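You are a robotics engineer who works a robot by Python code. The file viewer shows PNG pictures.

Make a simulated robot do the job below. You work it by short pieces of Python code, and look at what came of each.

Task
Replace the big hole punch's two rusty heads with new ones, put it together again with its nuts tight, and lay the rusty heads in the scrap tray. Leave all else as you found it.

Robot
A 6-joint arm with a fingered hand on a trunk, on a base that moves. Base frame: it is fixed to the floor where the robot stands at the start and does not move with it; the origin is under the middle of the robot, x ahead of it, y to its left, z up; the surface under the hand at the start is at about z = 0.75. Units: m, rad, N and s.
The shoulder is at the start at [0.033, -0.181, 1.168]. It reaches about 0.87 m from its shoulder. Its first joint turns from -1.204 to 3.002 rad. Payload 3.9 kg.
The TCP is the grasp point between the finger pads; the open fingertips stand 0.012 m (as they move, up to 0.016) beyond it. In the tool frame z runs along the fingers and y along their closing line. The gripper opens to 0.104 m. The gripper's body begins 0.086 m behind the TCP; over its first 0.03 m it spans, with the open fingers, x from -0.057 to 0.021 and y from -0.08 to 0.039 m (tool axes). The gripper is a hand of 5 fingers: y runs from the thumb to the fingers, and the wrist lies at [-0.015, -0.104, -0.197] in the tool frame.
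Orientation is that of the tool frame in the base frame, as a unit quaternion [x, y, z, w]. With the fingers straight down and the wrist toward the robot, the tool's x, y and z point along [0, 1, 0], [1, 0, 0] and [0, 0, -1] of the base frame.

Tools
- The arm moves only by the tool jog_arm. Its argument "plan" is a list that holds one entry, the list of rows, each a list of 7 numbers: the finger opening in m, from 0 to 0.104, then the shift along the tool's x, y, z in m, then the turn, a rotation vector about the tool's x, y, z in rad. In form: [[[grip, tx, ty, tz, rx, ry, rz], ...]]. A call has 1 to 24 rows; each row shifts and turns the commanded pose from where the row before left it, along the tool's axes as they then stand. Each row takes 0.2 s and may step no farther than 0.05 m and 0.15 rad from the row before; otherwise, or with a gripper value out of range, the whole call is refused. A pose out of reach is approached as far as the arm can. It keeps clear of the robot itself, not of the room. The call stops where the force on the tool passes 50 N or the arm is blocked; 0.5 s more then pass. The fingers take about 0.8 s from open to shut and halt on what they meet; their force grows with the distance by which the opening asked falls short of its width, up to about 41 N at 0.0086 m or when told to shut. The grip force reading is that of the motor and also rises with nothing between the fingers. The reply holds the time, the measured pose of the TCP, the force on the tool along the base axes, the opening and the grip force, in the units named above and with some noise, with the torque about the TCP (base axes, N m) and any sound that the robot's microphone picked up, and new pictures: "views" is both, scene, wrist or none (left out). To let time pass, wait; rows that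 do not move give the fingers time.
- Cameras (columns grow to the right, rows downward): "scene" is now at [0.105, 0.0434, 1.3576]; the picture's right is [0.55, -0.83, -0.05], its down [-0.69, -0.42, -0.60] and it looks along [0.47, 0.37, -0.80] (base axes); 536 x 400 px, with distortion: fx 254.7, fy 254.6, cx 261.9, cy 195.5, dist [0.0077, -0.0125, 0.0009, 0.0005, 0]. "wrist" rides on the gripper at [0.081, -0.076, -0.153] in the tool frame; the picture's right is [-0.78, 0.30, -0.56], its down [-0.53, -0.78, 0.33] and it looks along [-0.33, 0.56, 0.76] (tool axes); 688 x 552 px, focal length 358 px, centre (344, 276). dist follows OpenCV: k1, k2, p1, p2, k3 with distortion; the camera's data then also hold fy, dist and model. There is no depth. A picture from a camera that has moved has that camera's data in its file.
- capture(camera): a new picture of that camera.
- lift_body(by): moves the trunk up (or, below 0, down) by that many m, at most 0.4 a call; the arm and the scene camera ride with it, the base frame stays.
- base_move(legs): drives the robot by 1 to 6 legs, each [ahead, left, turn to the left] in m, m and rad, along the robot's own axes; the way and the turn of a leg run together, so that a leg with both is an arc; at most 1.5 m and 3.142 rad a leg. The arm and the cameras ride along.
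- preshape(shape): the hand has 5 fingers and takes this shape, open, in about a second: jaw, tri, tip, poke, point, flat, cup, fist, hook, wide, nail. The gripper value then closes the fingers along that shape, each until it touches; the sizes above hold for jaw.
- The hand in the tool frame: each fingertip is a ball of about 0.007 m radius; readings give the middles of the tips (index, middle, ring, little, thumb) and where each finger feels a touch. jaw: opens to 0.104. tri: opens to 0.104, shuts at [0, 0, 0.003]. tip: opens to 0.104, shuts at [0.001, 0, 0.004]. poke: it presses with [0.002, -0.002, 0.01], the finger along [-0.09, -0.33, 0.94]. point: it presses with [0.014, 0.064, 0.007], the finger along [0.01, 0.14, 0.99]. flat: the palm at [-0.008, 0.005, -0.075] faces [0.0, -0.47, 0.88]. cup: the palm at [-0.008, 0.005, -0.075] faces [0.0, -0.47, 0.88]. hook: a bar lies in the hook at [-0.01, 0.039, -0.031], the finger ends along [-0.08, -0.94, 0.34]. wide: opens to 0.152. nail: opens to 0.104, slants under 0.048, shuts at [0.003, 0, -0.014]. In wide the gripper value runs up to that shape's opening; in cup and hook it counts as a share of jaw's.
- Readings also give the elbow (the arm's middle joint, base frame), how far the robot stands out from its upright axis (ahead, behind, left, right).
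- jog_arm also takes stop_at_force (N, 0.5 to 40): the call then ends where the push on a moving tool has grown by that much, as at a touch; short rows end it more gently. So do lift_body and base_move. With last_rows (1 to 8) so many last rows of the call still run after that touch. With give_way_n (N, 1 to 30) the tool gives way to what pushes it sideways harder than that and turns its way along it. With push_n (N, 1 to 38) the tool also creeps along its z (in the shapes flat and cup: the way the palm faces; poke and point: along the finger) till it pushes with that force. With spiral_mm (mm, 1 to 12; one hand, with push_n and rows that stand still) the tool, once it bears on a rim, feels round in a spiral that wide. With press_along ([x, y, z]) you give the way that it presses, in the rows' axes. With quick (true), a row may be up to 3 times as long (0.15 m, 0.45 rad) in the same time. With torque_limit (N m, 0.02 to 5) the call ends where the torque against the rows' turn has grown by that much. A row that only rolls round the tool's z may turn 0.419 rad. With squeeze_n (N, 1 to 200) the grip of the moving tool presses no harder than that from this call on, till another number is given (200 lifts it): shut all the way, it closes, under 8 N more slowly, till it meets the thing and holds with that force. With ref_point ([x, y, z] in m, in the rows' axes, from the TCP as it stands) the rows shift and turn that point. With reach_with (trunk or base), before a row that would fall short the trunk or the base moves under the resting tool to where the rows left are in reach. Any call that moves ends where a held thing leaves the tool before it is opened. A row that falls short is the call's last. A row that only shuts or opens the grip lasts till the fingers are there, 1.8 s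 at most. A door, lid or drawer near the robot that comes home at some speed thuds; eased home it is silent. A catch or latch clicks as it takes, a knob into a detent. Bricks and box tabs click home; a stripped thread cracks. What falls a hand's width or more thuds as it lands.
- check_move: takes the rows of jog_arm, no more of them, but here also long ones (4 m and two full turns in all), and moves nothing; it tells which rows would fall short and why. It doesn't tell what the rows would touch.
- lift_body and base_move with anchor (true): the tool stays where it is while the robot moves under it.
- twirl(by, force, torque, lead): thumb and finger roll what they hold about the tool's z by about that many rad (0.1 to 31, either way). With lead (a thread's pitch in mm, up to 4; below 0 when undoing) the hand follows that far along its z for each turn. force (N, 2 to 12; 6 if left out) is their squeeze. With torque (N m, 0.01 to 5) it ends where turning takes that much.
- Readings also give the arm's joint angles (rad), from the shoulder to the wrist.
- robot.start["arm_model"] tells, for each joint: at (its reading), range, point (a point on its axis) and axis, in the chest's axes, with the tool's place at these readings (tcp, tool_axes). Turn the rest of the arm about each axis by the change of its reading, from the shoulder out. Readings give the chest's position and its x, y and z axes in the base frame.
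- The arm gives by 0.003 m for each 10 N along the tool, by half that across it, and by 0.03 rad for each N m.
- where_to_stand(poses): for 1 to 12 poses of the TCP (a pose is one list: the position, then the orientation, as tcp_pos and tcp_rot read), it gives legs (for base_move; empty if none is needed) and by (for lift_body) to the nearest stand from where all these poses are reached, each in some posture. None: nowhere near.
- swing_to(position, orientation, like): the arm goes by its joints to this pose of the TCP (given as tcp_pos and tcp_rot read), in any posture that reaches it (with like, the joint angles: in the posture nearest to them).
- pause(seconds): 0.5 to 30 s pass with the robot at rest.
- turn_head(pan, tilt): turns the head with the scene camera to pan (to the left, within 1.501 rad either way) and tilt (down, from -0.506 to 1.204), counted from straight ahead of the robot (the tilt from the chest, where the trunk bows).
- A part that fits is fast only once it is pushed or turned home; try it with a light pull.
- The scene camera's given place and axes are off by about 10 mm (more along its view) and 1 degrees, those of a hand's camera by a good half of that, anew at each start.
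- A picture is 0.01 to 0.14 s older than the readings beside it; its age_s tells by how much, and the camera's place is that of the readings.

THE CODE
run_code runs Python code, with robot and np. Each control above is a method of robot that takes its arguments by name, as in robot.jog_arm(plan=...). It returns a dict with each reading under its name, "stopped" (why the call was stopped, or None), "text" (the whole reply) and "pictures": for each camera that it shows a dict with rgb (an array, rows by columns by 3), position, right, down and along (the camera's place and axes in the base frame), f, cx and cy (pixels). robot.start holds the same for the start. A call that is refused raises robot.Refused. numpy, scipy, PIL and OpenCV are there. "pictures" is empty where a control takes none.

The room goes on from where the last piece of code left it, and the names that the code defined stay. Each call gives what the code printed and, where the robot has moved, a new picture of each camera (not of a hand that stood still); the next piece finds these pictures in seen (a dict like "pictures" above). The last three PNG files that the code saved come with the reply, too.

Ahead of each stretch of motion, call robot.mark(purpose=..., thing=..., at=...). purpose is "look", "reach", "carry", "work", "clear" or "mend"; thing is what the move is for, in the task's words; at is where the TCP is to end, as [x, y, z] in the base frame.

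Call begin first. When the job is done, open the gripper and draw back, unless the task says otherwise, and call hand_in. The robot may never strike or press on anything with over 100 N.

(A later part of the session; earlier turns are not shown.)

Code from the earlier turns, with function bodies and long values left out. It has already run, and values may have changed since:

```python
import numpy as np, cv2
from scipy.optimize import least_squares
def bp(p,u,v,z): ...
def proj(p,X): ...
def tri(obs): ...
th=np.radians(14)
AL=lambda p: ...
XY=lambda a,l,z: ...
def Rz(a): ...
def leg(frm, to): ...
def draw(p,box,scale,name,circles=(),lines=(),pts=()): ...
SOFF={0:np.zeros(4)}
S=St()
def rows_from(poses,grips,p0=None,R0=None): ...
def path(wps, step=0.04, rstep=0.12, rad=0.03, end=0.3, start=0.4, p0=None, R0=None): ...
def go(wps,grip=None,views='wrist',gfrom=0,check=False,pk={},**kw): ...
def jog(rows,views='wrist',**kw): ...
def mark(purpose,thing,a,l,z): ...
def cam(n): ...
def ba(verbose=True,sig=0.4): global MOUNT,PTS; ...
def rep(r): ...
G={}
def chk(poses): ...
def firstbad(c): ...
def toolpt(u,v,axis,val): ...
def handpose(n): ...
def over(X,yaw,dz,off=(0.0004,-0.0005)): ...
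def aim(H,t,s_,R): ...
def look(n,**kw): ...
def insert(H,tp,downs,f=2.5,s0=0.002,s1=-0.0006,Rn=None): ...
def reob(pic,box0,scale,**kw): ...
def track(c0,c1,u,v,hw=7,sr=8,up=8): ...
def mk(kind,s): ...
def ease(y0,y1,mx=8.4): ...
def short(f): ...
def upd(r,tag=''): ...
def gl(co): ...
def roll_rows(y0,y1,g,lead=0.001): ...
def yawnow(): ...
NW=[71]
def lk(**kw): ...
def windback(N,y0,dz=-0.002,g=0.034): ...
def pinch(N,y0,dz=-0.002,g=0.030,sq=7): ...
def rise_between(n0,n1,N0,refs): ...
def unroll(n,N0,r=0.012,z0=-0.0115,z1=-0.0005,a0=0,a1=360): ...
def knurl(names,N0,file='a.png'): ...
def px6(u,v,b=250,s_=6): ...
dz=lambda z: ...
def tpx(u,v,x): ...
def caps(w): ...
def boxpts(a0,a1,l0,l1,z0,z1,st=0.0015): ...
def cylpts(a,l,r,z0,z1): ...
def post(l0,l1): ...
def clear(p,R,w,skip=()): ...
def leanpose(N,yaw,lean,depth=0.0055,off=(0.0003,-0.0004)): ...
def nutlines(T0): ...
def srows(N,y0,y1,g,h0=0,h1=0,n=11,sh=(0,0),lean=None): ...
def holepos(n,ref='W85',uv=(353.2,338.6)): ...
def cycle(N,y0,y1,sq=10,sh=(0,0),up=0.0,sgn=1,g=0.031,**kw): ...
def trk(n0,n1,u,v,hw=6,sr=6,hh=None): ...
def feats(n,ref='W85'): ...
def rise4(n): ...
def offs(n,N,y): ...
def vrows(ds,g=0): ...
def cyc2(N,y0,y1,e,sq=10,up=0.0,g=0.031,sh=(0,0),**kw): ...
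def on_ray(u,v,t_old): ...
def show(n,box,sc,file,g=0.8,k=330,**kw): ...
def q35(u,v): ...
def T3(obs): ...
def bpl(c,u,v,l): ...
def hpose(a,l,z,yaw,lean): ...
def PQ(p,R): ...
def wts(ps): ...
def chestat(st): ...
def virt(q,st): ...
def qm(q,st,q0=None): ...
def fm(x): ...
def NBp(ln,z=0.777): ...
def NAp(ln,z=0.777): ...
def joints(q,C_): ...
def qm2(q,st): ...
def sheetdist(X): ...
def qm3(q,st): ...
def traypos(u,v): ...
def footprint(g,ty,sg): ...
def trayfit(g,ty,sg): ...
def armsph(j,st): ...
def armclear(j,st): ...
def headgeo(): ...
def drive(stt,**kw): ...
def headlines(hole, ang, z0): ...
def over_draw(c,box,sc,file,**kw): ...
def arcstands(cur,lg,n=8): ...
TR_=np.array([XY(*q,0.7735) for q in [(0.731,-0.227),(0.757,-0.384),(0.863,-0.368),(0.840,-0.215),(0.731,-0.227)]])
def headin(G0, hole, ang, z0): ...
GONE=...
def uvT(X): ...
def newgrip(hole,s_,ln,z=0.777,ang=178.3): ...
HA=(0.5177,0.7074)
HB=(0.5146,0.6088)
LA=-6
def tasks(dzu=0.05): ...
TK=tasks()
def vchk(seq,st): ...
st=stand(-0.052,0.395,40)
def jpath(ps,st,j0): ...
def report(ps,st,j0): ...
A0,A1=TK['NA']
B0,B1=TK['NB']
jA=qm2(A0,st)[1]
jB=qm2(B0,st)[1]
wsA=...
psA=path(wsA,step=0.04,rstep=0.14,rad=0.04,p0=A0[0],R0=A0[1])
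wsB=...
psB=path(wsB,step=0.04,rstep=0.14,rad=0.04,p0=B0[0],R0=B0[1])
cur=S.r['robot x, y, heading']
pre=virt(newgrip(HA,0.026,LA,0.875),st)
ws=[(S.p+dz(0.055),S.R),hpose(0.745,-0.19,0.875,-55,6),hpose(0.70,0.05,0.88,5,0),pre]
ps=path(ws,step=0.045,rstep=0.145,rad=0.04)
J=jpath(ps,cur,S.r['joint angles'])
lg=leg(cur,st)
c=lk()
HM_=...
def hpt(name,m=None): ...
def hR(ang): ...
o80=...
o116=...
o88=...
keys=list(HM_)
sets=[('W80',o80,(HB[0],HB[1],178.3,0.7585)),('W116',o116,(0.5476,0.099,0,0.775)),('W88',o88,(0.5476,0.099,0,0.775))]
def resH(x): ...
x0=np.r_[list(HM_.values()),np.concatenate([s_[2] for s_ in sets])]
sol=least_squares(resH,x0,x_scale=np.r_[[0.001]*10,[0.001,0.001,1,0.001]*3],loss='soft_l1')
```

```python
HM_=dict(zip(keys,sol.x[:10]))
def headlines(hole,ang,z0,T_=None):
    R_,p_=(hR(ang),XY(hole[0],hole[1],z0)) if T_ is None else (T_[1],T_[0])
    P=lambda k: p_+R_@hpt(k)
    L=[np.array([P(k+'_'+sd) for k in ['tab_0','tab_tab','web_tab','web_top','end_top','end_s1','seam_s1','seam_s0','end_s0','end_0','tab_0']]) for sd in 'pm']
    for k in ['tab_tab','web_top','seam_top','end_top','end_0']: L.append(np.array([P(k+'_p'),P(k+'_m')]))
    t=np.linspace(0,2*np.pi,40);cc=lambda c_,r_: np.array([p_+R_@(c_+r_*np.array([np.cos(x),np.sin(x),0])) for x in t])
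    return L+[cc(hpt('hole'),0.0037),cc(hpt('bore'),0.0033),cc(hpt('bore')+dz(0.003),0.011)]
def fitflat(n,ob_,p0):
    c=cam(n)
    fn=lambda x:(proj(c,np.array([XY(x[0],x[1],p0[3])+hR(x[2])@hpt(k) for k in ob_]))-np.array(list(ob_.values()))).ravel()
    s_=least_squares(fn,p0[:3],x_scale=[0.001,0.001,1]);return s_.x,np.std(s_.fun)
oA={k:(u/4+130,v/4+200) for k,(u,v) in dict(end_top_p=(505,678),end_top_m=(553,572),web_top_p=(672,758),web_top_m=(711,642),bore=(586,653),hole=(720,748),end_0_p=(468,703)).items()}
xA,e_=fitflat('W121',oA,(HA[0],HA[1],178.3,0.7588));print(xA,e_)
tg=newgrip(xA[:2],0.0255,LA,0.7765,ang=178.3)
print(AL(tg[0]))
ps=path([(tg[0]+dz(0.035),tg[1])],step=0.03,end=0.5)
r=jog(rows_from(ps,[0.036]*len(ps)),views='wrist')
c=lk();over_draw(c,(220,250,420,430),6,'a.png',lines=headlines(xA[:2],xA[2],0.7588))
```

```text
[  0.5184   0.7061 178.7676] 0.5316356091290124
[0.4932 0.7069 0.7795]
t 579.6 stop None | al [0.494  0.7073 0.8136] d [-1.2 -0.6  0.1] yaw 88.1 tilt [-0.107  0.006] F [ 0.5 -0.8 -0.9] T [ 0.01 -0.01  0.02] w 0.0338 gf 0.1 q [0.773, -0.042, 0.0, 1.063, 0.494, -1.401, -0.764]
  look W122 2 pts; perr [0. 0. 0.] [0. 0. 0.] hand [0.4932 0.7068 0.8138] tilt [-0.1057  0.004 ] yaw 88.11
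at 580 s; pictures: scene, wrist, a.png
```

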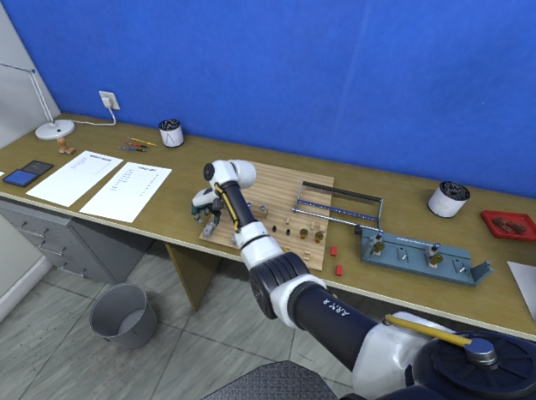

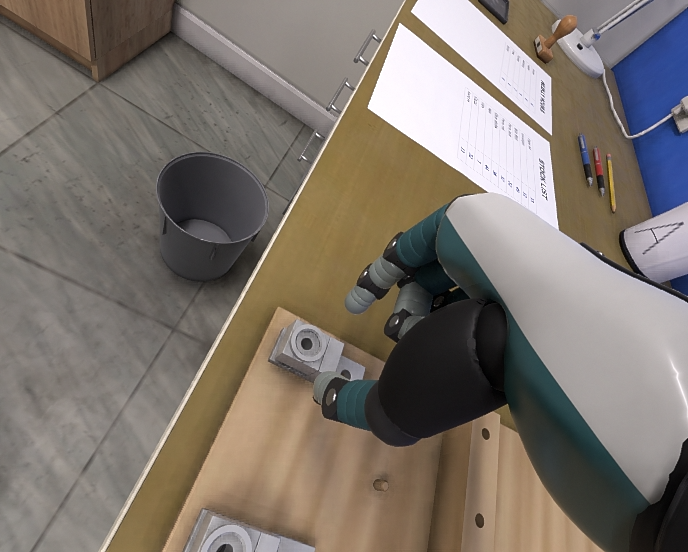

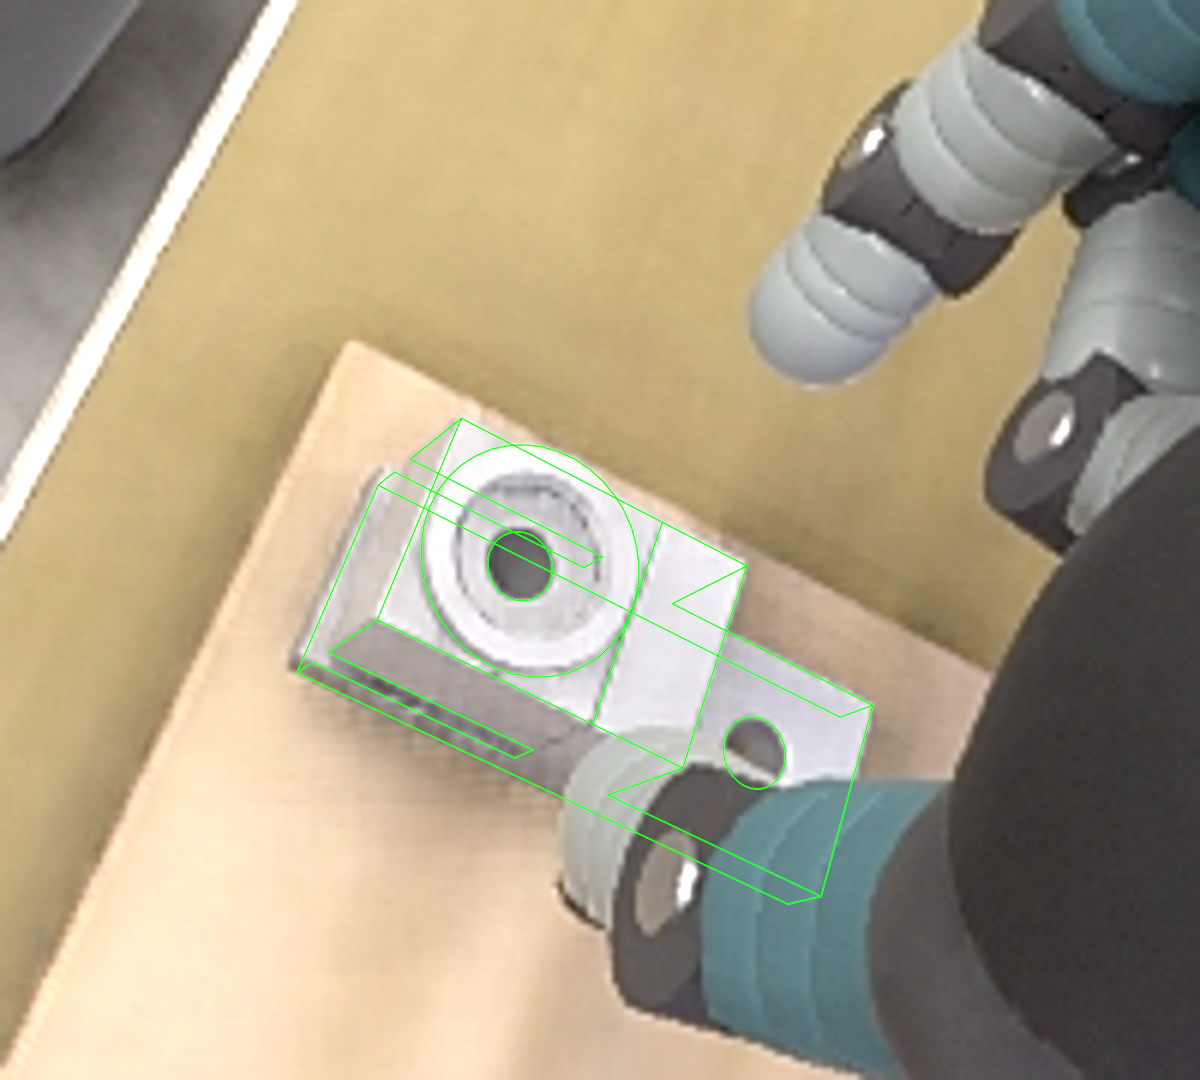

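```python
import inspect
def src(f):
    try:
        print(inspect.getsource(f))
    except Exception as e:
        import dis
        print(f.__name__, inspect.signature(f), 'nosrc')
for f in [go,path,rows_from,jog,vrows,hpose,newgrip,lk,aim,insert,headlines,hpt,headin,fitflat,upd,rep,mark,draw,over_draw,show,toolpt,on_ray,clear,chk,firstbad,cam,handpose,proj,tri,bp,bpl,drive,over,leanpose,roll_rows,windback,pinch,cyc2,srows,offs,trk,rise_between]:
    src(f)
print(S.p,AL(S.p),S.grip)
print(tg)
```

```text
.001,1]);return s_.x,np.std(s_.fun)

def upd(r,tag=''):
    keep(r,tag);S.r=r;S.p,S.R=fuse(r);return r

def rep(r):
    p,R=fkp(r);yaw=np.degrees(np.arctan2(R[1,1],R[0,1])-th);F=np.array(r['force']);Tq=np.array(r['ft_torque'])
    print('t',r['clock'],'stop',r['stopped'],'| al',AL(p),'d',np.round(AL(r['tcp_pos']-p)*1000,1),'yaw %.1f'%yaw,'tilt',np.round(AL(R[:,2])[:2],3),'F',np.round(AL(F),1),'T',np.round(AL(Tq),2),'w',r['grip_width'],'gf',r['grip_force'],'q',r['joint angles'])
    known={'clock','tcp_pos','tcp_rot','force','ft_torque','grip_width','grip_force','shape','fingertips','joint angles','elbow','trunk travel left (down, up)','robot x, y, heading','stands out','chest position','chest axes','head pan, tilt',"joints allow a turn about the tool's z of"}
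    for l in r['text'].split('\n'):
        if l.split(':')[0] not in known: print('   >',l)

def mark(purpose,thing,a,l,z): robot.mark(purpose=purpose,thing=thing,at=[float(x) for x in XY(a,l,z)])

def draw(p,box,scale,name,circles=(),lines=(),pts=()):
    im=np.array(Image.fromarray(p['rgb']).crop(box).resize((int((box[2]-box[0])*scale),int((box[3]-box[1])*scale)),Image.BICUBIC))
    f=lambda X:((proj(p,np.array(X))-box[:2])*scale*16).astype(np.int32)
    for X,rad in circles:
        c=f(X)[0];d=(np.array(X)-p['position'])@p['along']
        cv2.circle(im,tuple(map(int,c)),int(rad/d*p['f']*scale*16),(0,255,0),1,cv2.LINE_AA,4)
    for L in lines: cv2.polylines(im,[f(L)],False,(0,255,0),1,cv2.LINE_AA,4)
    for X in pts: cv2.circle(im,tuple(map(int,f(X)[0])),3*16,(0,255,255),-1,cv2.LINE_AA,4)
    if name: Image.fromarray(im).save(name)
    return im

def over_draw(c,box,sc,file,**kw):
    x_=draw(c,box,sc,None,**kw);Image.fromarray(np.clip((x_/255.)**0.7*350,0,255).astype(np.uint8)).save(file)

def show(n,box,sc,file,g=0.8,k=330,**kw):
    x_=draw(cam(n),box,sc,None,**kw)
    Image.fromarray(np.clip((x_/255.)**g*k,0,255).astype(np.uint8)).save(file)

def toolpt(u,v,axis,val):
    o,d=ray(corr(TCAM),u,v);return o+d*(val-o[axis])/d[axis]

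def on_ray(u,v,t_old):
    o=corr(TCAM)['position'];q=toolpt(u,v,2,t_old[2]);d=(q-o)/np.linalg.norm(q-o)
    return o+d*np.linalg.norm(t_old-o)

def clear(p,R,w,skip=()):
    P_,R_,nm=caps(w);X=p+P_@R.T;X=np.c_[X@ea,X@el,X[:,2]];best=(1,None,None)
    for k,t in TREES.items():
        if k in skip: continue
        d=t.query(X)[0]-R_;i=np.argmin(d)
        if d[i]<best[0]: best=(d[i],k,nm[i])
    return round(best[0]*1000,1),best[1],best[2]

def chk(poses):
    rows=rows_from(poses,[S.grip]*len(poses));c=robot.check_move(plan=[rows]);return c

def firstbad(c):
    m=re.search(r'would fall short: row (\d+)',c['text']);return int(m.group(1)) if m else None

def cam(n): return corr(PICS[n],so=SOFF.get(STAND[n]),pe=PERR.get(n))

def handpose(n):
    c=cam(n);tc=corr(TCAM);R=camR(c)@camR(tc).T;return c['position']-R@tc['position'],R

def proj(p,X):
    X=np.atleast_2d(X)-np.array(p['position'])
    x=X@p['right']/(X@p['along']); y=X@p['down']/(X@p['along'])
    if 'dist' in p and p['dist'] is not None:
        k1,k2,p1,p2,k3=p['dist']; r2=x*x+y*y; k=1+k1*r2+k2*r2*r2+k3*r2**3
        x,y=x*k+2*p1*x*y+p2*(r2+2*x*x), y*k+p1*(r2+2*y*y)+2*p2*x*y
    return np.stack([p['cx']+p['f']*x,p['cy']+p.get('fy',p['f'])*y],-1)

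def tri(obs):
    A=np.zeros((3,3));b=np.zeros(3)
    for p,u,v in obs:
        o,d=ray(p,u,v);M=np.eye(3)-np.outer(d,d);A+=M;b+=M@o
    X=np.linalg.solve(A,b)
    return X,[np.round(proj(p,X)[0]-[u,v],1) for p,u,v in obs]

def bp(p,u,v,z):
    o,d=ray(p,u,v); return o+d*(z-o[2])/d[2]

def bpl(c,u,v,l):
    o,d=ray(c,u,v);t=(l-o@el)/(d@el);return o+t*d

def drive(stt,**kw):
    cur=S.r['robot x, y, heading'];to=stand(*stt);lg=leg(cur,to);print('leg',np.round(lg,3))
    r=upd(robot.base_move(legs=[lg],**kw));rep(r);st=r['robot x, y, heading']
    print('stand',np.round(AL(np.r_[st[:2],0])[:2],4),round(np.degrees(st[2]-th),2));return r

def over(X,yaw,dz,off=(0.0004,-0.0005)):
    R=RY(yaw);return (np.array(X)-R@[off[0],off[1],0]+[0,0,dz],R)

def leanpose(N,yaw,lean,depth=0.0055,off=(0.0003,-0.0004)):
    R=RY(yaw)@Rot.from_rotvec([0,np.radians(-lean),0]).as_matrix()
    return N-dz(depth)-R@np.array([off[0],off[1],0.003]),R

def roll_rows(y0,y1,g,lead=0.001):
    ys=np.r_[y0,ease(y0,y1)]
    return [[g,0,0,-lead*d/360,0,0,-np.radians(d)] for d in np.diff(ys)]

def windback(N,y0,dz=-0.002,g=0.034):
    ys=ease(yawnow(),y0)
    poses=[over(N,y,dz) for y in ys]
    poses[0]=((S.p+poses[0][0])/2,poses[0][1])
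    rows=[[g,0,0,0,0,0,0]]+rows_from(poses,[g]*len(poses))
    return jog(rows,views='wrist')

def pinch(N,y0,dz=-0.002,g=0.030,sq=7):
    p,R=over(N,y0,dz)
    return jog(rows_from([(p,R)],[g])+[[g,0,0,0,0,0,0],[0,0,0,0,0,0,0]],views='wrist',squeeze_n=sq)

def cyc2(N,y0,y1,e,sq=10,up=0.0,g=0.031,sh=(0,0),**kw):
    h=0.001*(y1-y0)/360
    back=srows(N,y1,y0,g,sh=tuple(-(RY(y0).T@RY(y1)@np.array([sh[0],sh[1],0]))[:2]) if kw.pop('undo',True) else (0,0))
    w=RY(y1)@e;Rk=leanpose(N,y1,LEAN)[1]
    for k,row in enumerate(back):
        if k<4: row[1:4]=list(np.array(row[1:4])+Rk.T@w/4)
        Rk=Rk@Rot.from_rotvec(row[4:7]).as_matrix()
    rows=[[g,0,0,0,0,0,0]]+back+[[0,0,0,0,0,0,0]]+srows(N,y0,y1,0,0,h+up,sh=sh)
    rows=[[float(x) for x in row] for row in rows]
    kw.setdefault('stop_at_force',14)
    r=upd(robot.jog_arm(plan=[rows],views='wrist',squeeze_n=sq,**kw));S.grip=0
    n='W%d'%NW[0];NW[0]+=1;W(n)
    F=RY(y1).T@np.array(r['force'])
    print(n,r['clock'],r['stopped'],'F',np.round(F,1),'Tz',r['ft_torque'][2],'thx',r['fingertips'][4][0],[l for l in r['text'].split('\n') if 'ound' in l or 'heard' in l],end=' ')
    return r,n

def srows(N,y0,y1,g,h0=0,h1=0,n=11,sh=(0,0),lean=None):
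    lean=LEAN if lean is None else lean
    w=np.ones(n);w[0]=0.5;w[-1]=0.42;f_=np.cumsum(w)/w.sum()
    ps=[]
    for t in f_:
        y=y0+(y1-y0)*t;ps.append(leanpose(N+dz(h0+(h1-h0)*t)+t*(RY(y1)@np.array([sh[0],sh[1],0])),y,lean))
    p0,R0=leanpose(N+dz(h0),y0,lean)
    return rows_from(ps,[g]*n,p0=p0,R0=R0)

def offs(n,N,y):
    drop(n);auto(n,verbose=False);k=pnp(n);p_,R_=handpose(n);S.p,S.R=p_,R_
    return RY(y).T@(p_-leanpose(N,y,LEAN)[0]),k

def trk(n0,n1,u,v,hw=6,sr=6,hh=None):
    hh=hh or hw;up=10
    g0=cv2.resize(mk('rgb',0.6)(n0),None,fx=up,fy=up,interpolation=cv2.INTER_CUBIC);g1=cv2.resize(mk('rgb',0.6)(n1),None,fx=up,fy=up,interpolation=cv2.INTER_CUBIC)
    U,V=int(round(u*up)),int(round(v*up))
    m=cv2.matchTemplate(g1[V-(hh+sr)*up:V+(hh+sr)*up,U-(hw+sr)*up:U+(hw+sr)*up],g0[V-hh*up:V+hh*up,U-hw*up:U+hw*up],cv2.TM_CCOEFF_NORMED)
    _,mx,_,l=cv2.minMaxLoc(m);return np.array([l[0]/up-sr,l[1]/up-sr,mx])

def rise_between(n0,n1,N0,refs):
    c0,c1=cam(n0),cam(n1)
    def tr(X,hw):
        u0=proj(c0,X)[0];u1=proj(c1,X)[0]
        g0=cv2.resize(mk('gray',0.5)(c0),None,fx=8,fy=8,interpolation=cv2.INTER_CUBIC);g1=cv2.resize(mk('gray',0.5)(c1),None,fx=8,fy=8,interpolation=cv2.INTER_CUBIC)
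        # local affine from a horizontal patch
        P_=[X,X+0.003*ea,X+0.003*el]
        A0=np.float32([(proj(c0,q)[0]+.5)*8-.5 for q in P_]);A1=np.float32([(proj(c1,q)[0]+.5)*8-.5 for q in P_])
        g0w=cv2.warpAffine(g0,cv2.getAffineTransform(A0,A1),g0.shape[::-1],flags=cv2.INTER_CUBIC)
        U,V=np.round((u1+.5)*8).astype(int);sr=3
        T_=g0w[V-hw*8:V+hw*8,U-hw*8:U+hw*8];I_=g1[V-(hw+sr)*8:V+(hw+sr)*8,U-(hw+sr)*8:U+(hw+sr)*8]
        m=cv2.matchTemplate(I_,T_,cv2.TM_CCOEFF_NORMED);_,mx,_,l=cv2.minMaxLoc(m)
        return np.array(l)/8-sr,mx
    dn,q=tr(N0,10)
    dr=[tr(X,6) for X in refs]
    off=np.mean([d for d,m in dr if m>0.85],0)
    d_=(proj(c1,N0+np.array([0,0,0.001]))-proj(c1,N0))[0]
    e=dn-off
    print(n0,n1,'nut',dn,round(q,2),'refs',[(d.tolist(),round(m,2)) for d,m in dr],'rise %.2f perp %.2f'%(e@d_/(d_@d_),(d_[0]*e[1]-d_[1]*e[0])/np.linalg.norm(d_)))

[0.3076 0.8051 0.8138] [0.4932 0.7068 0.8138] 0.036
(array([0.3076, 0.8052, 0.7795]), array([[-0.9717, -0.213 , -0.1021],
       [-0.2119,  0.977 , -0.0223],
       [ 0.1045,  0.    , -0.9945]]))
at 580 s; pictures: none, as the robot has not moved
```

```python
show('W122',(0,0,688,552),1.5,'a.png',lines=headlines(XY(xA[0],xA[1],0)[:0].tolist() or xA[:2],xA[2],0.7588)) if False else None
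print(xA,HB)
print([ (AL(p).round(4)) for p,R in [tg]])
print(len(wsA),len(wsB))
for w in wsA: print(AL(w[0]).round(4), round(np.degrees(np.arctan2(w[1][1,1],w[1][0,1])-th),1))
show('W122',(0,0,688,552),1.5,'a.png')
show('W109',(0,0,688,552),1.5,'b.png')
show('W110',(0,0,688,552),1.5,'c.png')
```

```text
[  0.5184   0.7061 178.7676] (0.5146, 0.6088)
[array([0.4932, 0.7069, 0.7795])]
6 6
[0.5003 0.7    0.853 ] 85.0
[0.6301 0.5497 0.873 ] 15.0
[0.6598 0.2998 0.878 ] -45.0
[0.6347 0.1349 0.873 ] -78.0
[0.5797 0.1    0.851 ] -90.0
[0.5733 0.099  0.828 ] -90.0
at 580 s; pictures: a.png, b.png, c.png
```

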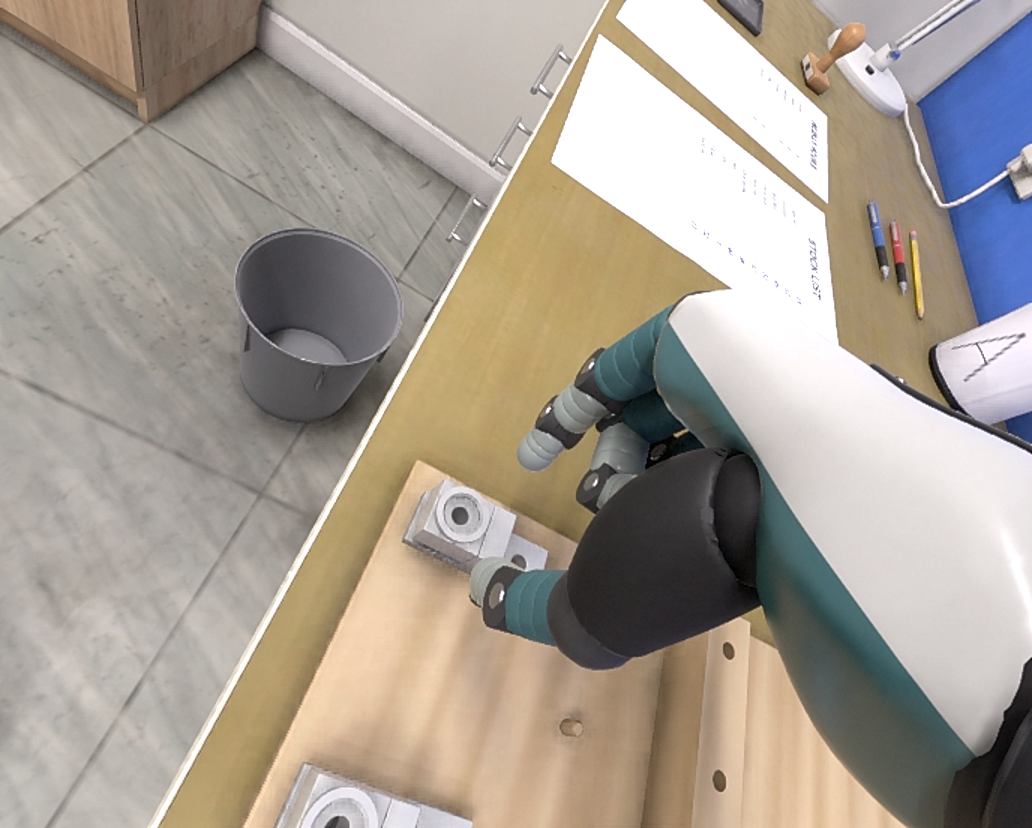

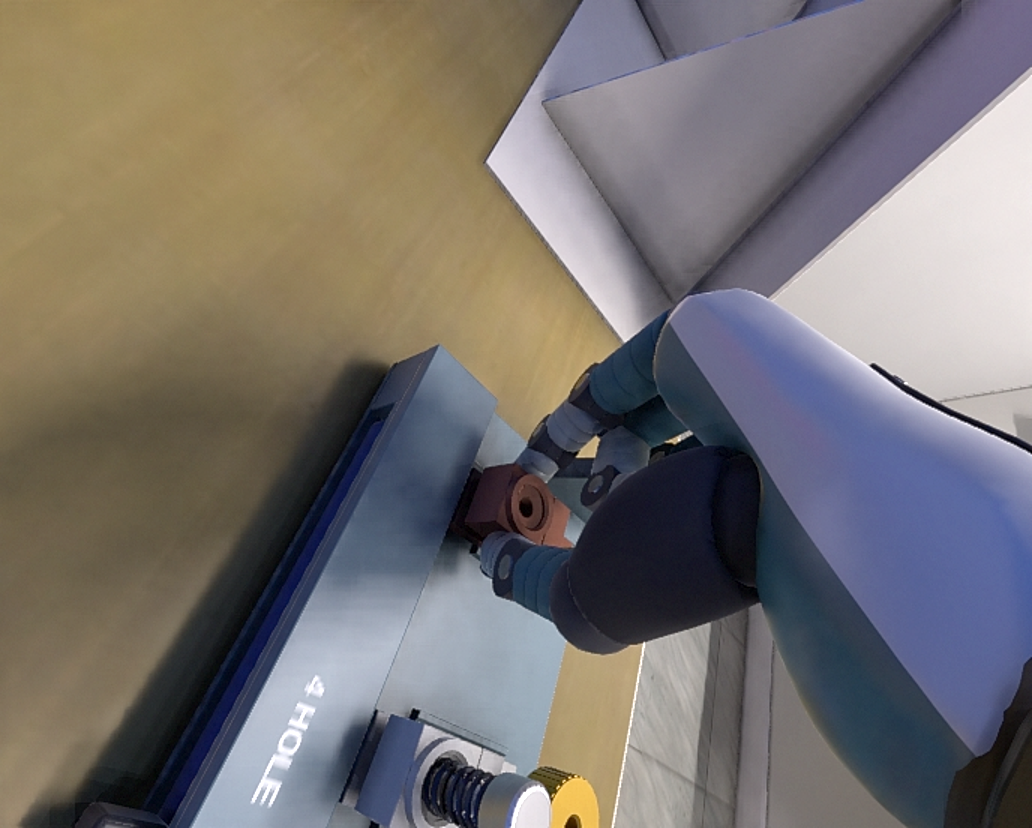

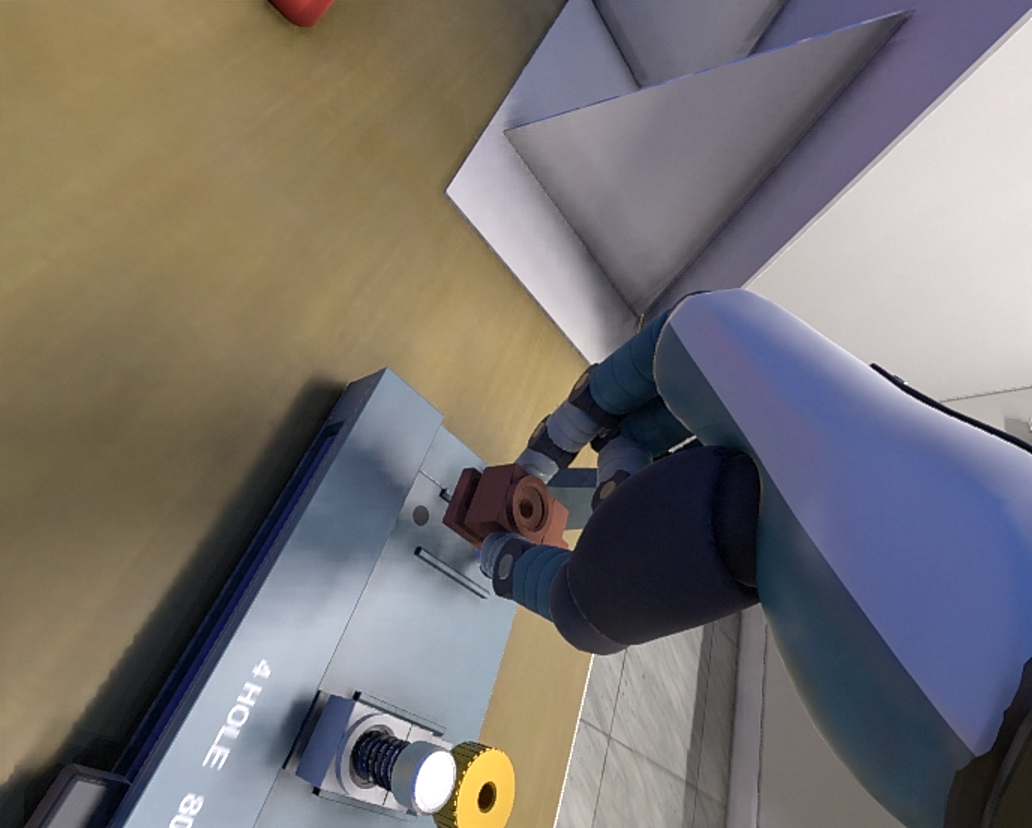

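```python
mark('reach','first new head',*AL(tg[0]))
r=go([tg],grip=0.036,pk=dict(step=0.012),stop_at_force=3)
n=lk()
print(n)
n='W%d'%(NW[0]-1)
over_draw(cam(n),(240,240,440,440),4,'a.png',lines=headlines(xA[:2],xA[2],0.7588))
show(n,(240,240,440,440),4,'b.png')
```

```text
t 581.6 stop None | al [0.4934 0.7066 0.7795] d [ 0.1 -1.1  0.3] yaw 88.5 tilt [-0.108  0.005] F [ 0.8 -0.2 -0.5] T [ 0.01  0.05 -0.01] w 0.0338 gf 0.1 q [0.778, -0.038, 0.0, 0.946, 0.513, -1.309, -0.827]
  look W123 1 pts; perr [0. 0. 0.] [0. 0. 0.] hand [0.4931 0.7062 0.7799] tilt [-0.1064  0.0045] yaw 88.49
{'position': array([0.2625, 0.7161, 0.9357]), 'right': array([0.7518, 0.4657, 0.4668]), 'down': array([ 0.6475, -0.655 , -0.3894]), 'along': array([ 0.1244,  0.5951, -0.794 ]), 'f': 358.5, 'cx': 344.0, 'cy': 276.0, 'age_s': 0.016, 'rgb': array([[[ 73,  55,  41],
        [ 75,  56,  42],
        [ 80,  59,  45],
        ...,
        [124, 120, 128],
        [125, 121, 129],
        [124, 120, 129]],

       [[ 70,  55,  44],
        [ 72,  56,  43],
        [ 75,  57,  43],
        ...,
        [125, 122, 130],
        [125, 122, 130],
        [125, 121, 130]],

       [[ 44,  34,  27],
        [ 66,  54,  44],
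        [ 70,  55,  43],
        ...,
        [126, 123, 131],
        [126, 123, 131],
        [127, 123, 132]],

       ...,

       [[139, 135, 131],
        [136, 133, 129],
        [135, 132, 128],
        ...,
        [ 21,  19,  20],
        [ 21,  19,  20],
        [ 23,  21,  21]],

       [[138, 135, 130],
        [137, 133, 128],
        [137, 134, 129],
        ...,
        [ 19,  17,  18],
        [ 20,  18,  19],
        [ 23,  20,  20]],

       [[140, 138, 132],
        [138, 135, 130],
        [138, 134, 129],
        ...,
        [ 21,  19,  19],
        [ 21,  20,  19],
        [ 22,  20,  20]]], shape=(552, 688, 3), dtype=uint8), 'given': {'position': array([0.2611, 0.7154, 0.9404]), 'right': array([0.7461, 0.4685, 0.4732]), 'down': array([ 0.6539, -0.6497, -0.3877]), 'along': array([ 0.1258,  0.5986, -0.7911]), 'f': 358.5, 'cx': 344.0, 'cy': 276.0, 'age_s': 0.016, 'rgb': array([[[ 73,  55,  41],
        [ 75,  56,  42],
        [ 80,  59,  45],
        ...,
        [124, 120, 128],
        [125, 121, 129],
        [124, 120, 129]],

       [[ 70,  55,  44],
        [ 72,  56,  43],
        [ 75,  57,  43],
        ...,
        [125, 122, 130],
        [125, 122, 130],
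        [125, 121, 130]],

       [[ 44,  34,  27],
        [ 66,  54,  44],
        [ 70,  55,  43],
        ...,
        [126, 123, 131],
        [126, 123, 131],
        [127, 123, 132]],

       ...,

       [[139, 135, 131],
        [136, 133, 129],
        [135, 132, 128],
        ...,
        [ 21,  19,  20],
        [ 21,  19,  20],
        [ 23,  21,  21]],

       [[138, 135, 130],
        [137, 133, 128],
        [137, 134, 129],
        ...,
        [ 19,  17,  18],
        [ 20,  18,  19],
        [ 23,  20,  20]],

       [[140, 138, 132],
        [138, 135, 130],
        [138, 134, 129],
        ...,
        [ 21,  19,  19],
        [ 21,  20,  19],
        [ 22,  20,  20]]], shape=(552, 688, 3), dtype=uint8)}, 'r': {'stopped': None, 'text': "clock: 581.6\ntcp_pos: [0.3081, 0.8039, 0.7798]\ntcp_rot: [-0.108, 0.993, -0.005, -0.053]\nforce: [0.8, 0.0, -0.5]\nft_torque: [0.0, 0.05, -0.01]\ngrip_width: 0.0338\ngrip_force: 0.1\nshape: tip\nfingertips: [[0.0003, 0.0243, 0.0047], [-0.009, -0.0046, -0.0464], [-0.0251, -0.0065, -0.0559], [-0.036, -0.0088, -0.0623], [0.0002, -0.0248, 0.0034]]\njoint angles: [0.778, -0.038, 0.0, 0.946, 0.513, -1.309, -0.827]\nelbow: [0.1446, 0.4863, 1.0053]\njoints allow a turn about the tool's z of: [1.047, -0.349]\ntrunk travel left (down, up): [-0.334, 0.123]\nrobot x, y, heading: [-0.1467, 0.3687, 0.946]\nstands out: [0.687, 0.301, 0.286, 0.289]\nchest position: [-0.1539, 0.3549, 1.2298]\nchest axes: [[0.5837, 0.8108, -0.0434], [-0.8115, 0.5844, 0.0018], [0.0268, 0.0342, 0.9991]]\nhead pan, tilt: [-0.449, 0.75]", 'clock': 581.6, 'tcp_pos': [0.3081, 0.8039, 0.7798], 'tcp_rot': [-0.108, 0.993, -0.005, -0.053], 'force': [0.8, 0.0, -0.5], 'ft_torque': [0.0, 0.05, -0.01], 'grip_width': 0.0338, 'grip_force': 0.1, 'shape': 'tip', 'fingertips':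 [[0.0003, 0.0243, 0.0047], [-0.009, -0.0046, -0.0464], [-0.0251, -0.0065, -0.0559], [-0.036, -0.0088, -0.0623], [0.0002, -0.0248, 0.0034]], 'joint angles': [0.778, -0.038, 0.0, 0.946, 0.513, -1.309, -0.827], 'elbow': [0.1446, 0.4863, 1.0053], "joints allow a turn about the tool's z of": [1.047, -0.349], 'trunk travel left (down, up)': [-0.334, 0.123], 'robot x, y, heading': [-0.1467, 0.3687, 0.946], 'stands out': [0.687, 0.301, 0.286, 0.289], 'chest position': [-0.1539, 0.3549, 1.2298], 'chest axes': [[0.5837, 0.8108, -0.0434], [-0.8115, 0.5844, 0.0018], [0.0268, 0.0342, 0.9991]], 'head pan, tilt': [-0.449, 0.75], 'pictures': {'wrist': {'position': array([0.2611, 0.7154, 0.9404]), 'right': array([0.7461, 0.4685, 0.4732]), 'down': array([ 0.6539, -0.6497, -0.3877]), 'along': array([ 0.1258,  0.5986, -0.7911]), 'f': 358.5, 'cx': 344.0, 'cy': 276.0, 'age_s': 0.016, 'rgb': array([[[ 73,  55,  41],
        [ 75,  56,  42],
        [ 80,  59,  45],
        ...,
        [124, 120, 128],
        [125, 121, 129],
        [124, 120, 129]],

       [[ 70,  55,  44],
        [ 72,  56,  43],
        [ 75,  57,  43],
        ...,
        [125, 122, 130],
        [125, 122, 130],
        [125, 121, 130]],

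       [[ 44,  34,  27],
        [ 66,  54,  44],
        [ 70,  55,  43],
        ...,
        [126, 123, 131],
        [126, 123, 131],
        [127, 123, 132]],

       ...,

       [[139, 135, 131],
        [136, 133, 129],
        [135, 132, 128],
        ...,
        [ 21,  19,  20],
        [ 21,  19,  20],
        [ 23,  21,  21]],

       [[138, 135, 130],
        [137, 133, 128],
        [137, 134, 129],
        ...,
        [ 19,  17,  18],
        [ 20,  18,  19],
        [ 23,  20,  20]],

       [[140, 138, 132],
        [138, 135, 130],
        [138, 134, 129],
        ...,
        [ 21,  19,  19],
        [ 21,  20,  19],
        [ 22,  20,  20]]], shape=(552, 688, 3), dtype=uint8)}}}}
at 582 s; pictures: scene, wrist, a.png, b.png
```

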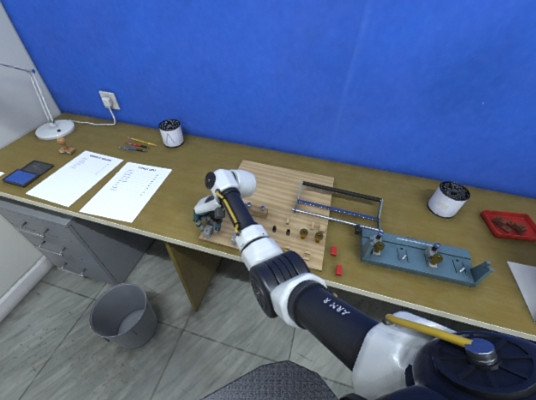

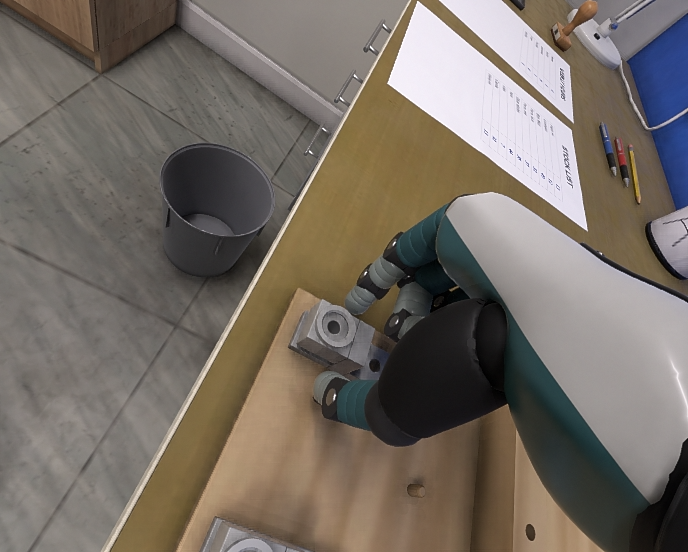

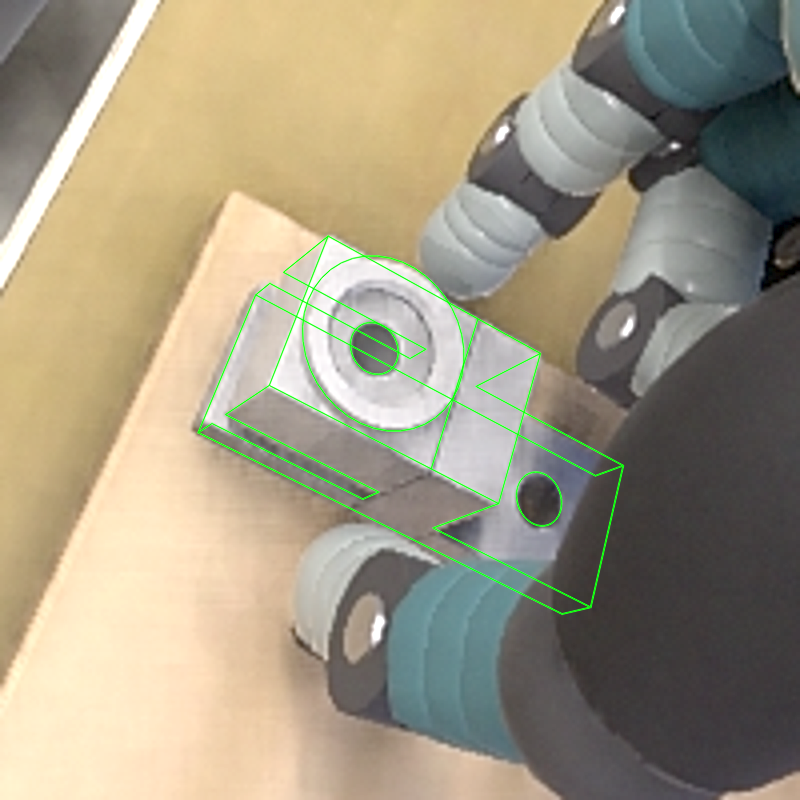

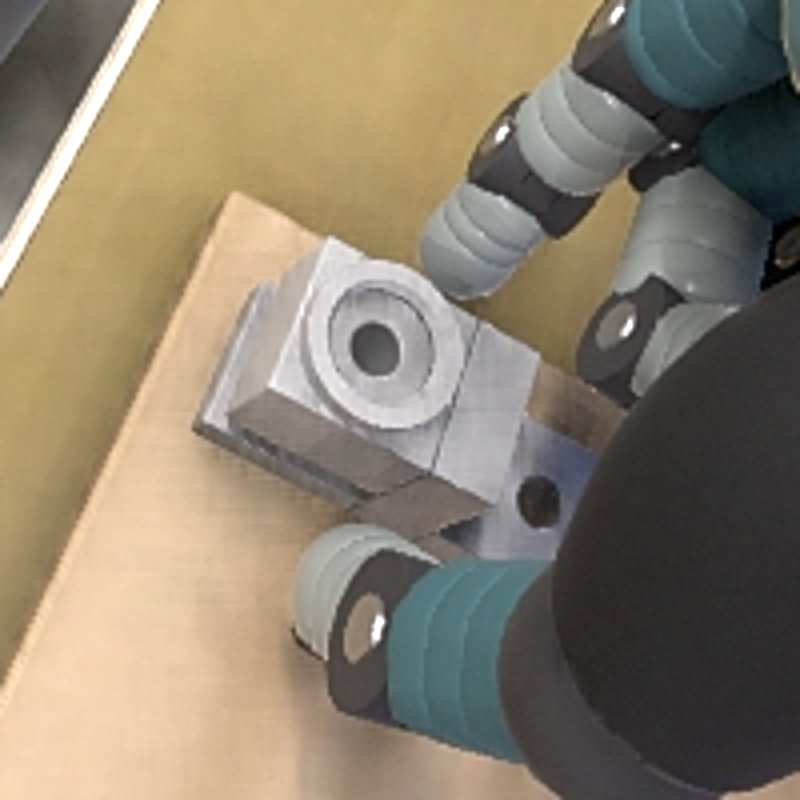

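```python
r=jog([[0,0,0,0,0,0,0]],squeeze_n=11)
_=lk();n='W%d'%(NW[0]-1)
print(r['fingertips'])
over_draw(cam(n),(270,270,410,410),6,'a.png',lines=headlines(xA[:2],xA[2],0.7588))
show(n,(270,270,410,410),6,'b.png')
```

```text
t 583.9 stop None | al [0.4945 0.7069 0.7802] d [-1.6  1.  -0.4] yaw 88.5 tilt [-0.108  0.003] F [-0.1 -0.1  0. ] T [-0.    0.02 -0.01] w 0.0158 gf 11.0 q [0.782, -0.038, 0.0, 0.942, 0.511, -1.309, -0.826]
   > mean force: [0.0, -0.05, 0.03]
   > touch: [[0.0011, 0.0097, 0.0043], -, -, -, [0.0, -0.0123, 0.0029]]
  look W124 1 pts; perr [0. 0. 0.] [0. 0. 0.] hand [0.4933 0.7074 0.7801] tilt [-0.108  0.003] yaw 88.50
[[0.0013, 0.013, 0.0042], [-0.0076, -0.0033, -0.0568], [-0.0257, -0.0054, -0.064], [-0.0361, -0.007, -0.0698], [0.0001, -0.0173, 0.0025]]
at 584 s; pictures: scene, wrist, a.png, b.png
```

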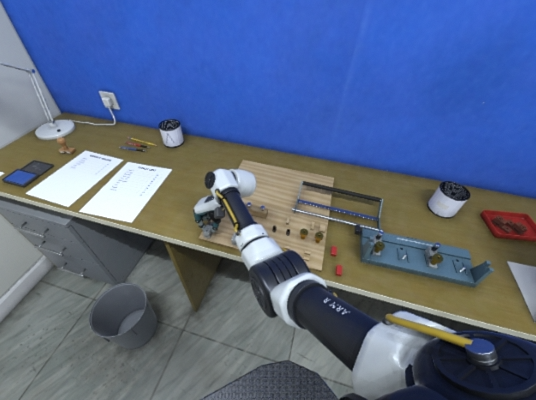

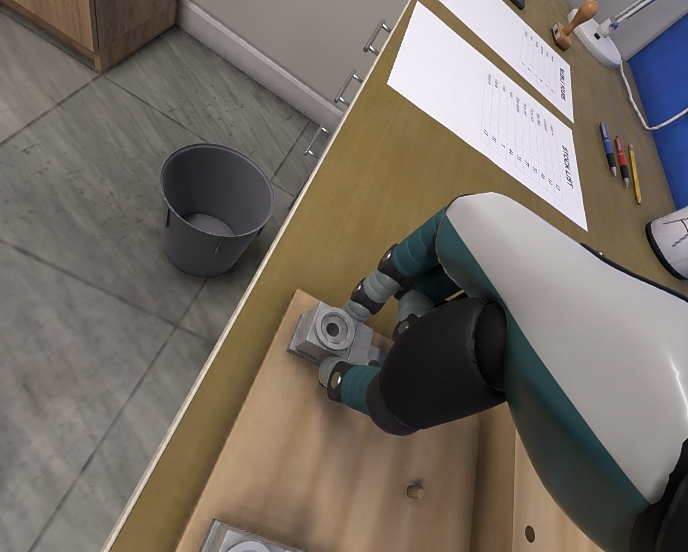

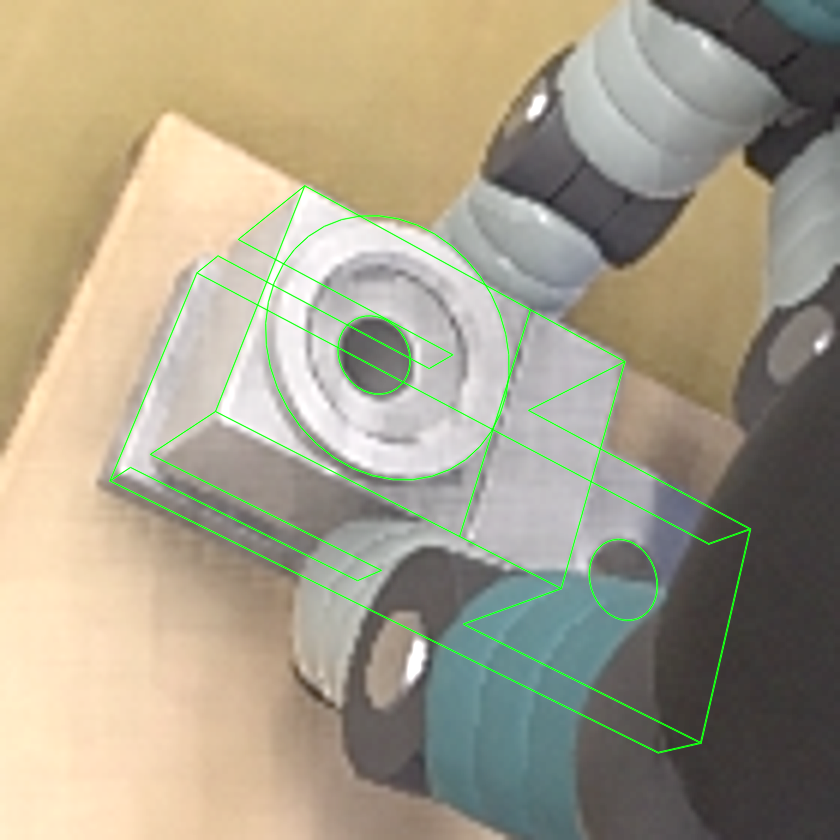

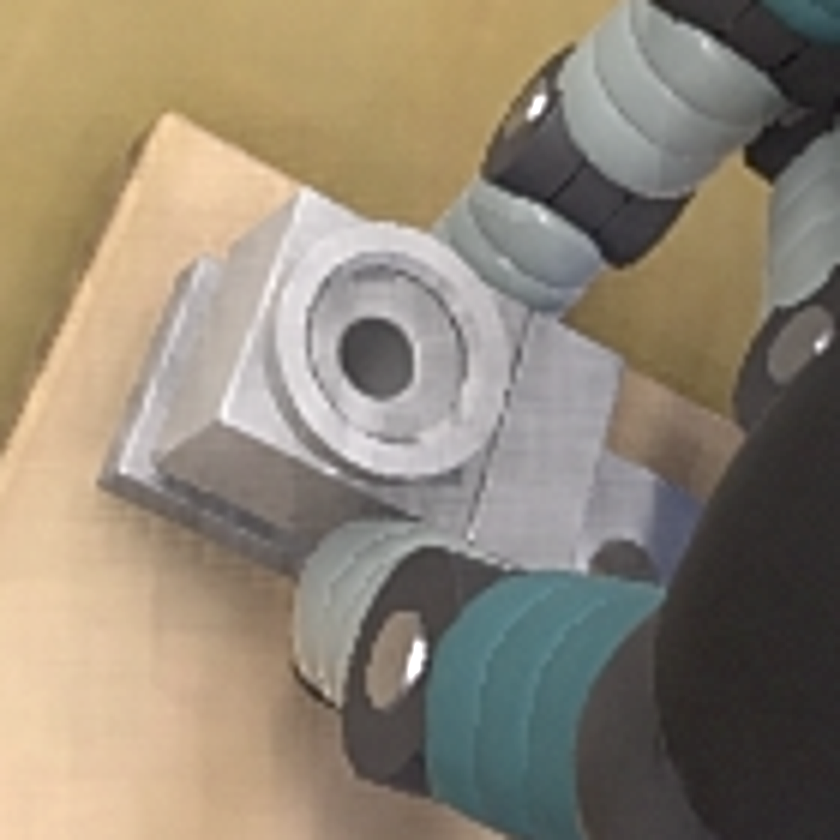

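```python
G['newA']=(S.p.copy(),S.R.copy());nA0=n
for k in list(PTS):
    if k.startswith('hA'): GONE.add(k) if isinstance(GONE,set) else GONE.append(k)
mark('carry','first new head',0.5733,0.099,0.796)
r=go([(S.p+dz(0.05),S.R.copy())],grip=0,pk=dict(step=0.02,start=0.2,end=0.5))
_=lk();n='W%d'%(NW[0]-1);print(r['fingertips'])
over_draw(cam(n),(270,270,410,410),6,'a.png',lines=headin(G['newA'],xA[:2],xA[2],0.7588))
show(n,(270,270,410,410),6,'b.png')
```

```text
t 585.6 stop None | al [0.493  0.7075 0.8301] d [-0.4 -0.7  0.2] yaw 88.5 tilt [-0.108  0.005] F [ 0.5 -0.5 -1.1] T [-0.   -0.01  0.01] w 0.0158 gf 10.9 q [0.778, -0.044, 0.0, 1.108, 0.492, -1.449, -0.745]
   > touch: [[0.0007, 0.0098, 0.0041], -, -, -, [0.0003, -0.0125, 0.0029]]
  look W125 1 pts; perr [0. 0. 0.] [0. 0. 0.] hand [0.4924 0.7071 0.8303] tilt [-0.1084  0.0035] yaw 88.52
[[0.0013, 0.013, 0.0042], [-0.0074, -0.0016, -0.0589], [-0.0251, -0.0051, -0.065], [-0.0367, -0.006, -0.0694], [0.0001, -0.0173, 0.0025]]
at 586 s; pictures: scene, wrist, a.png, b.png
```

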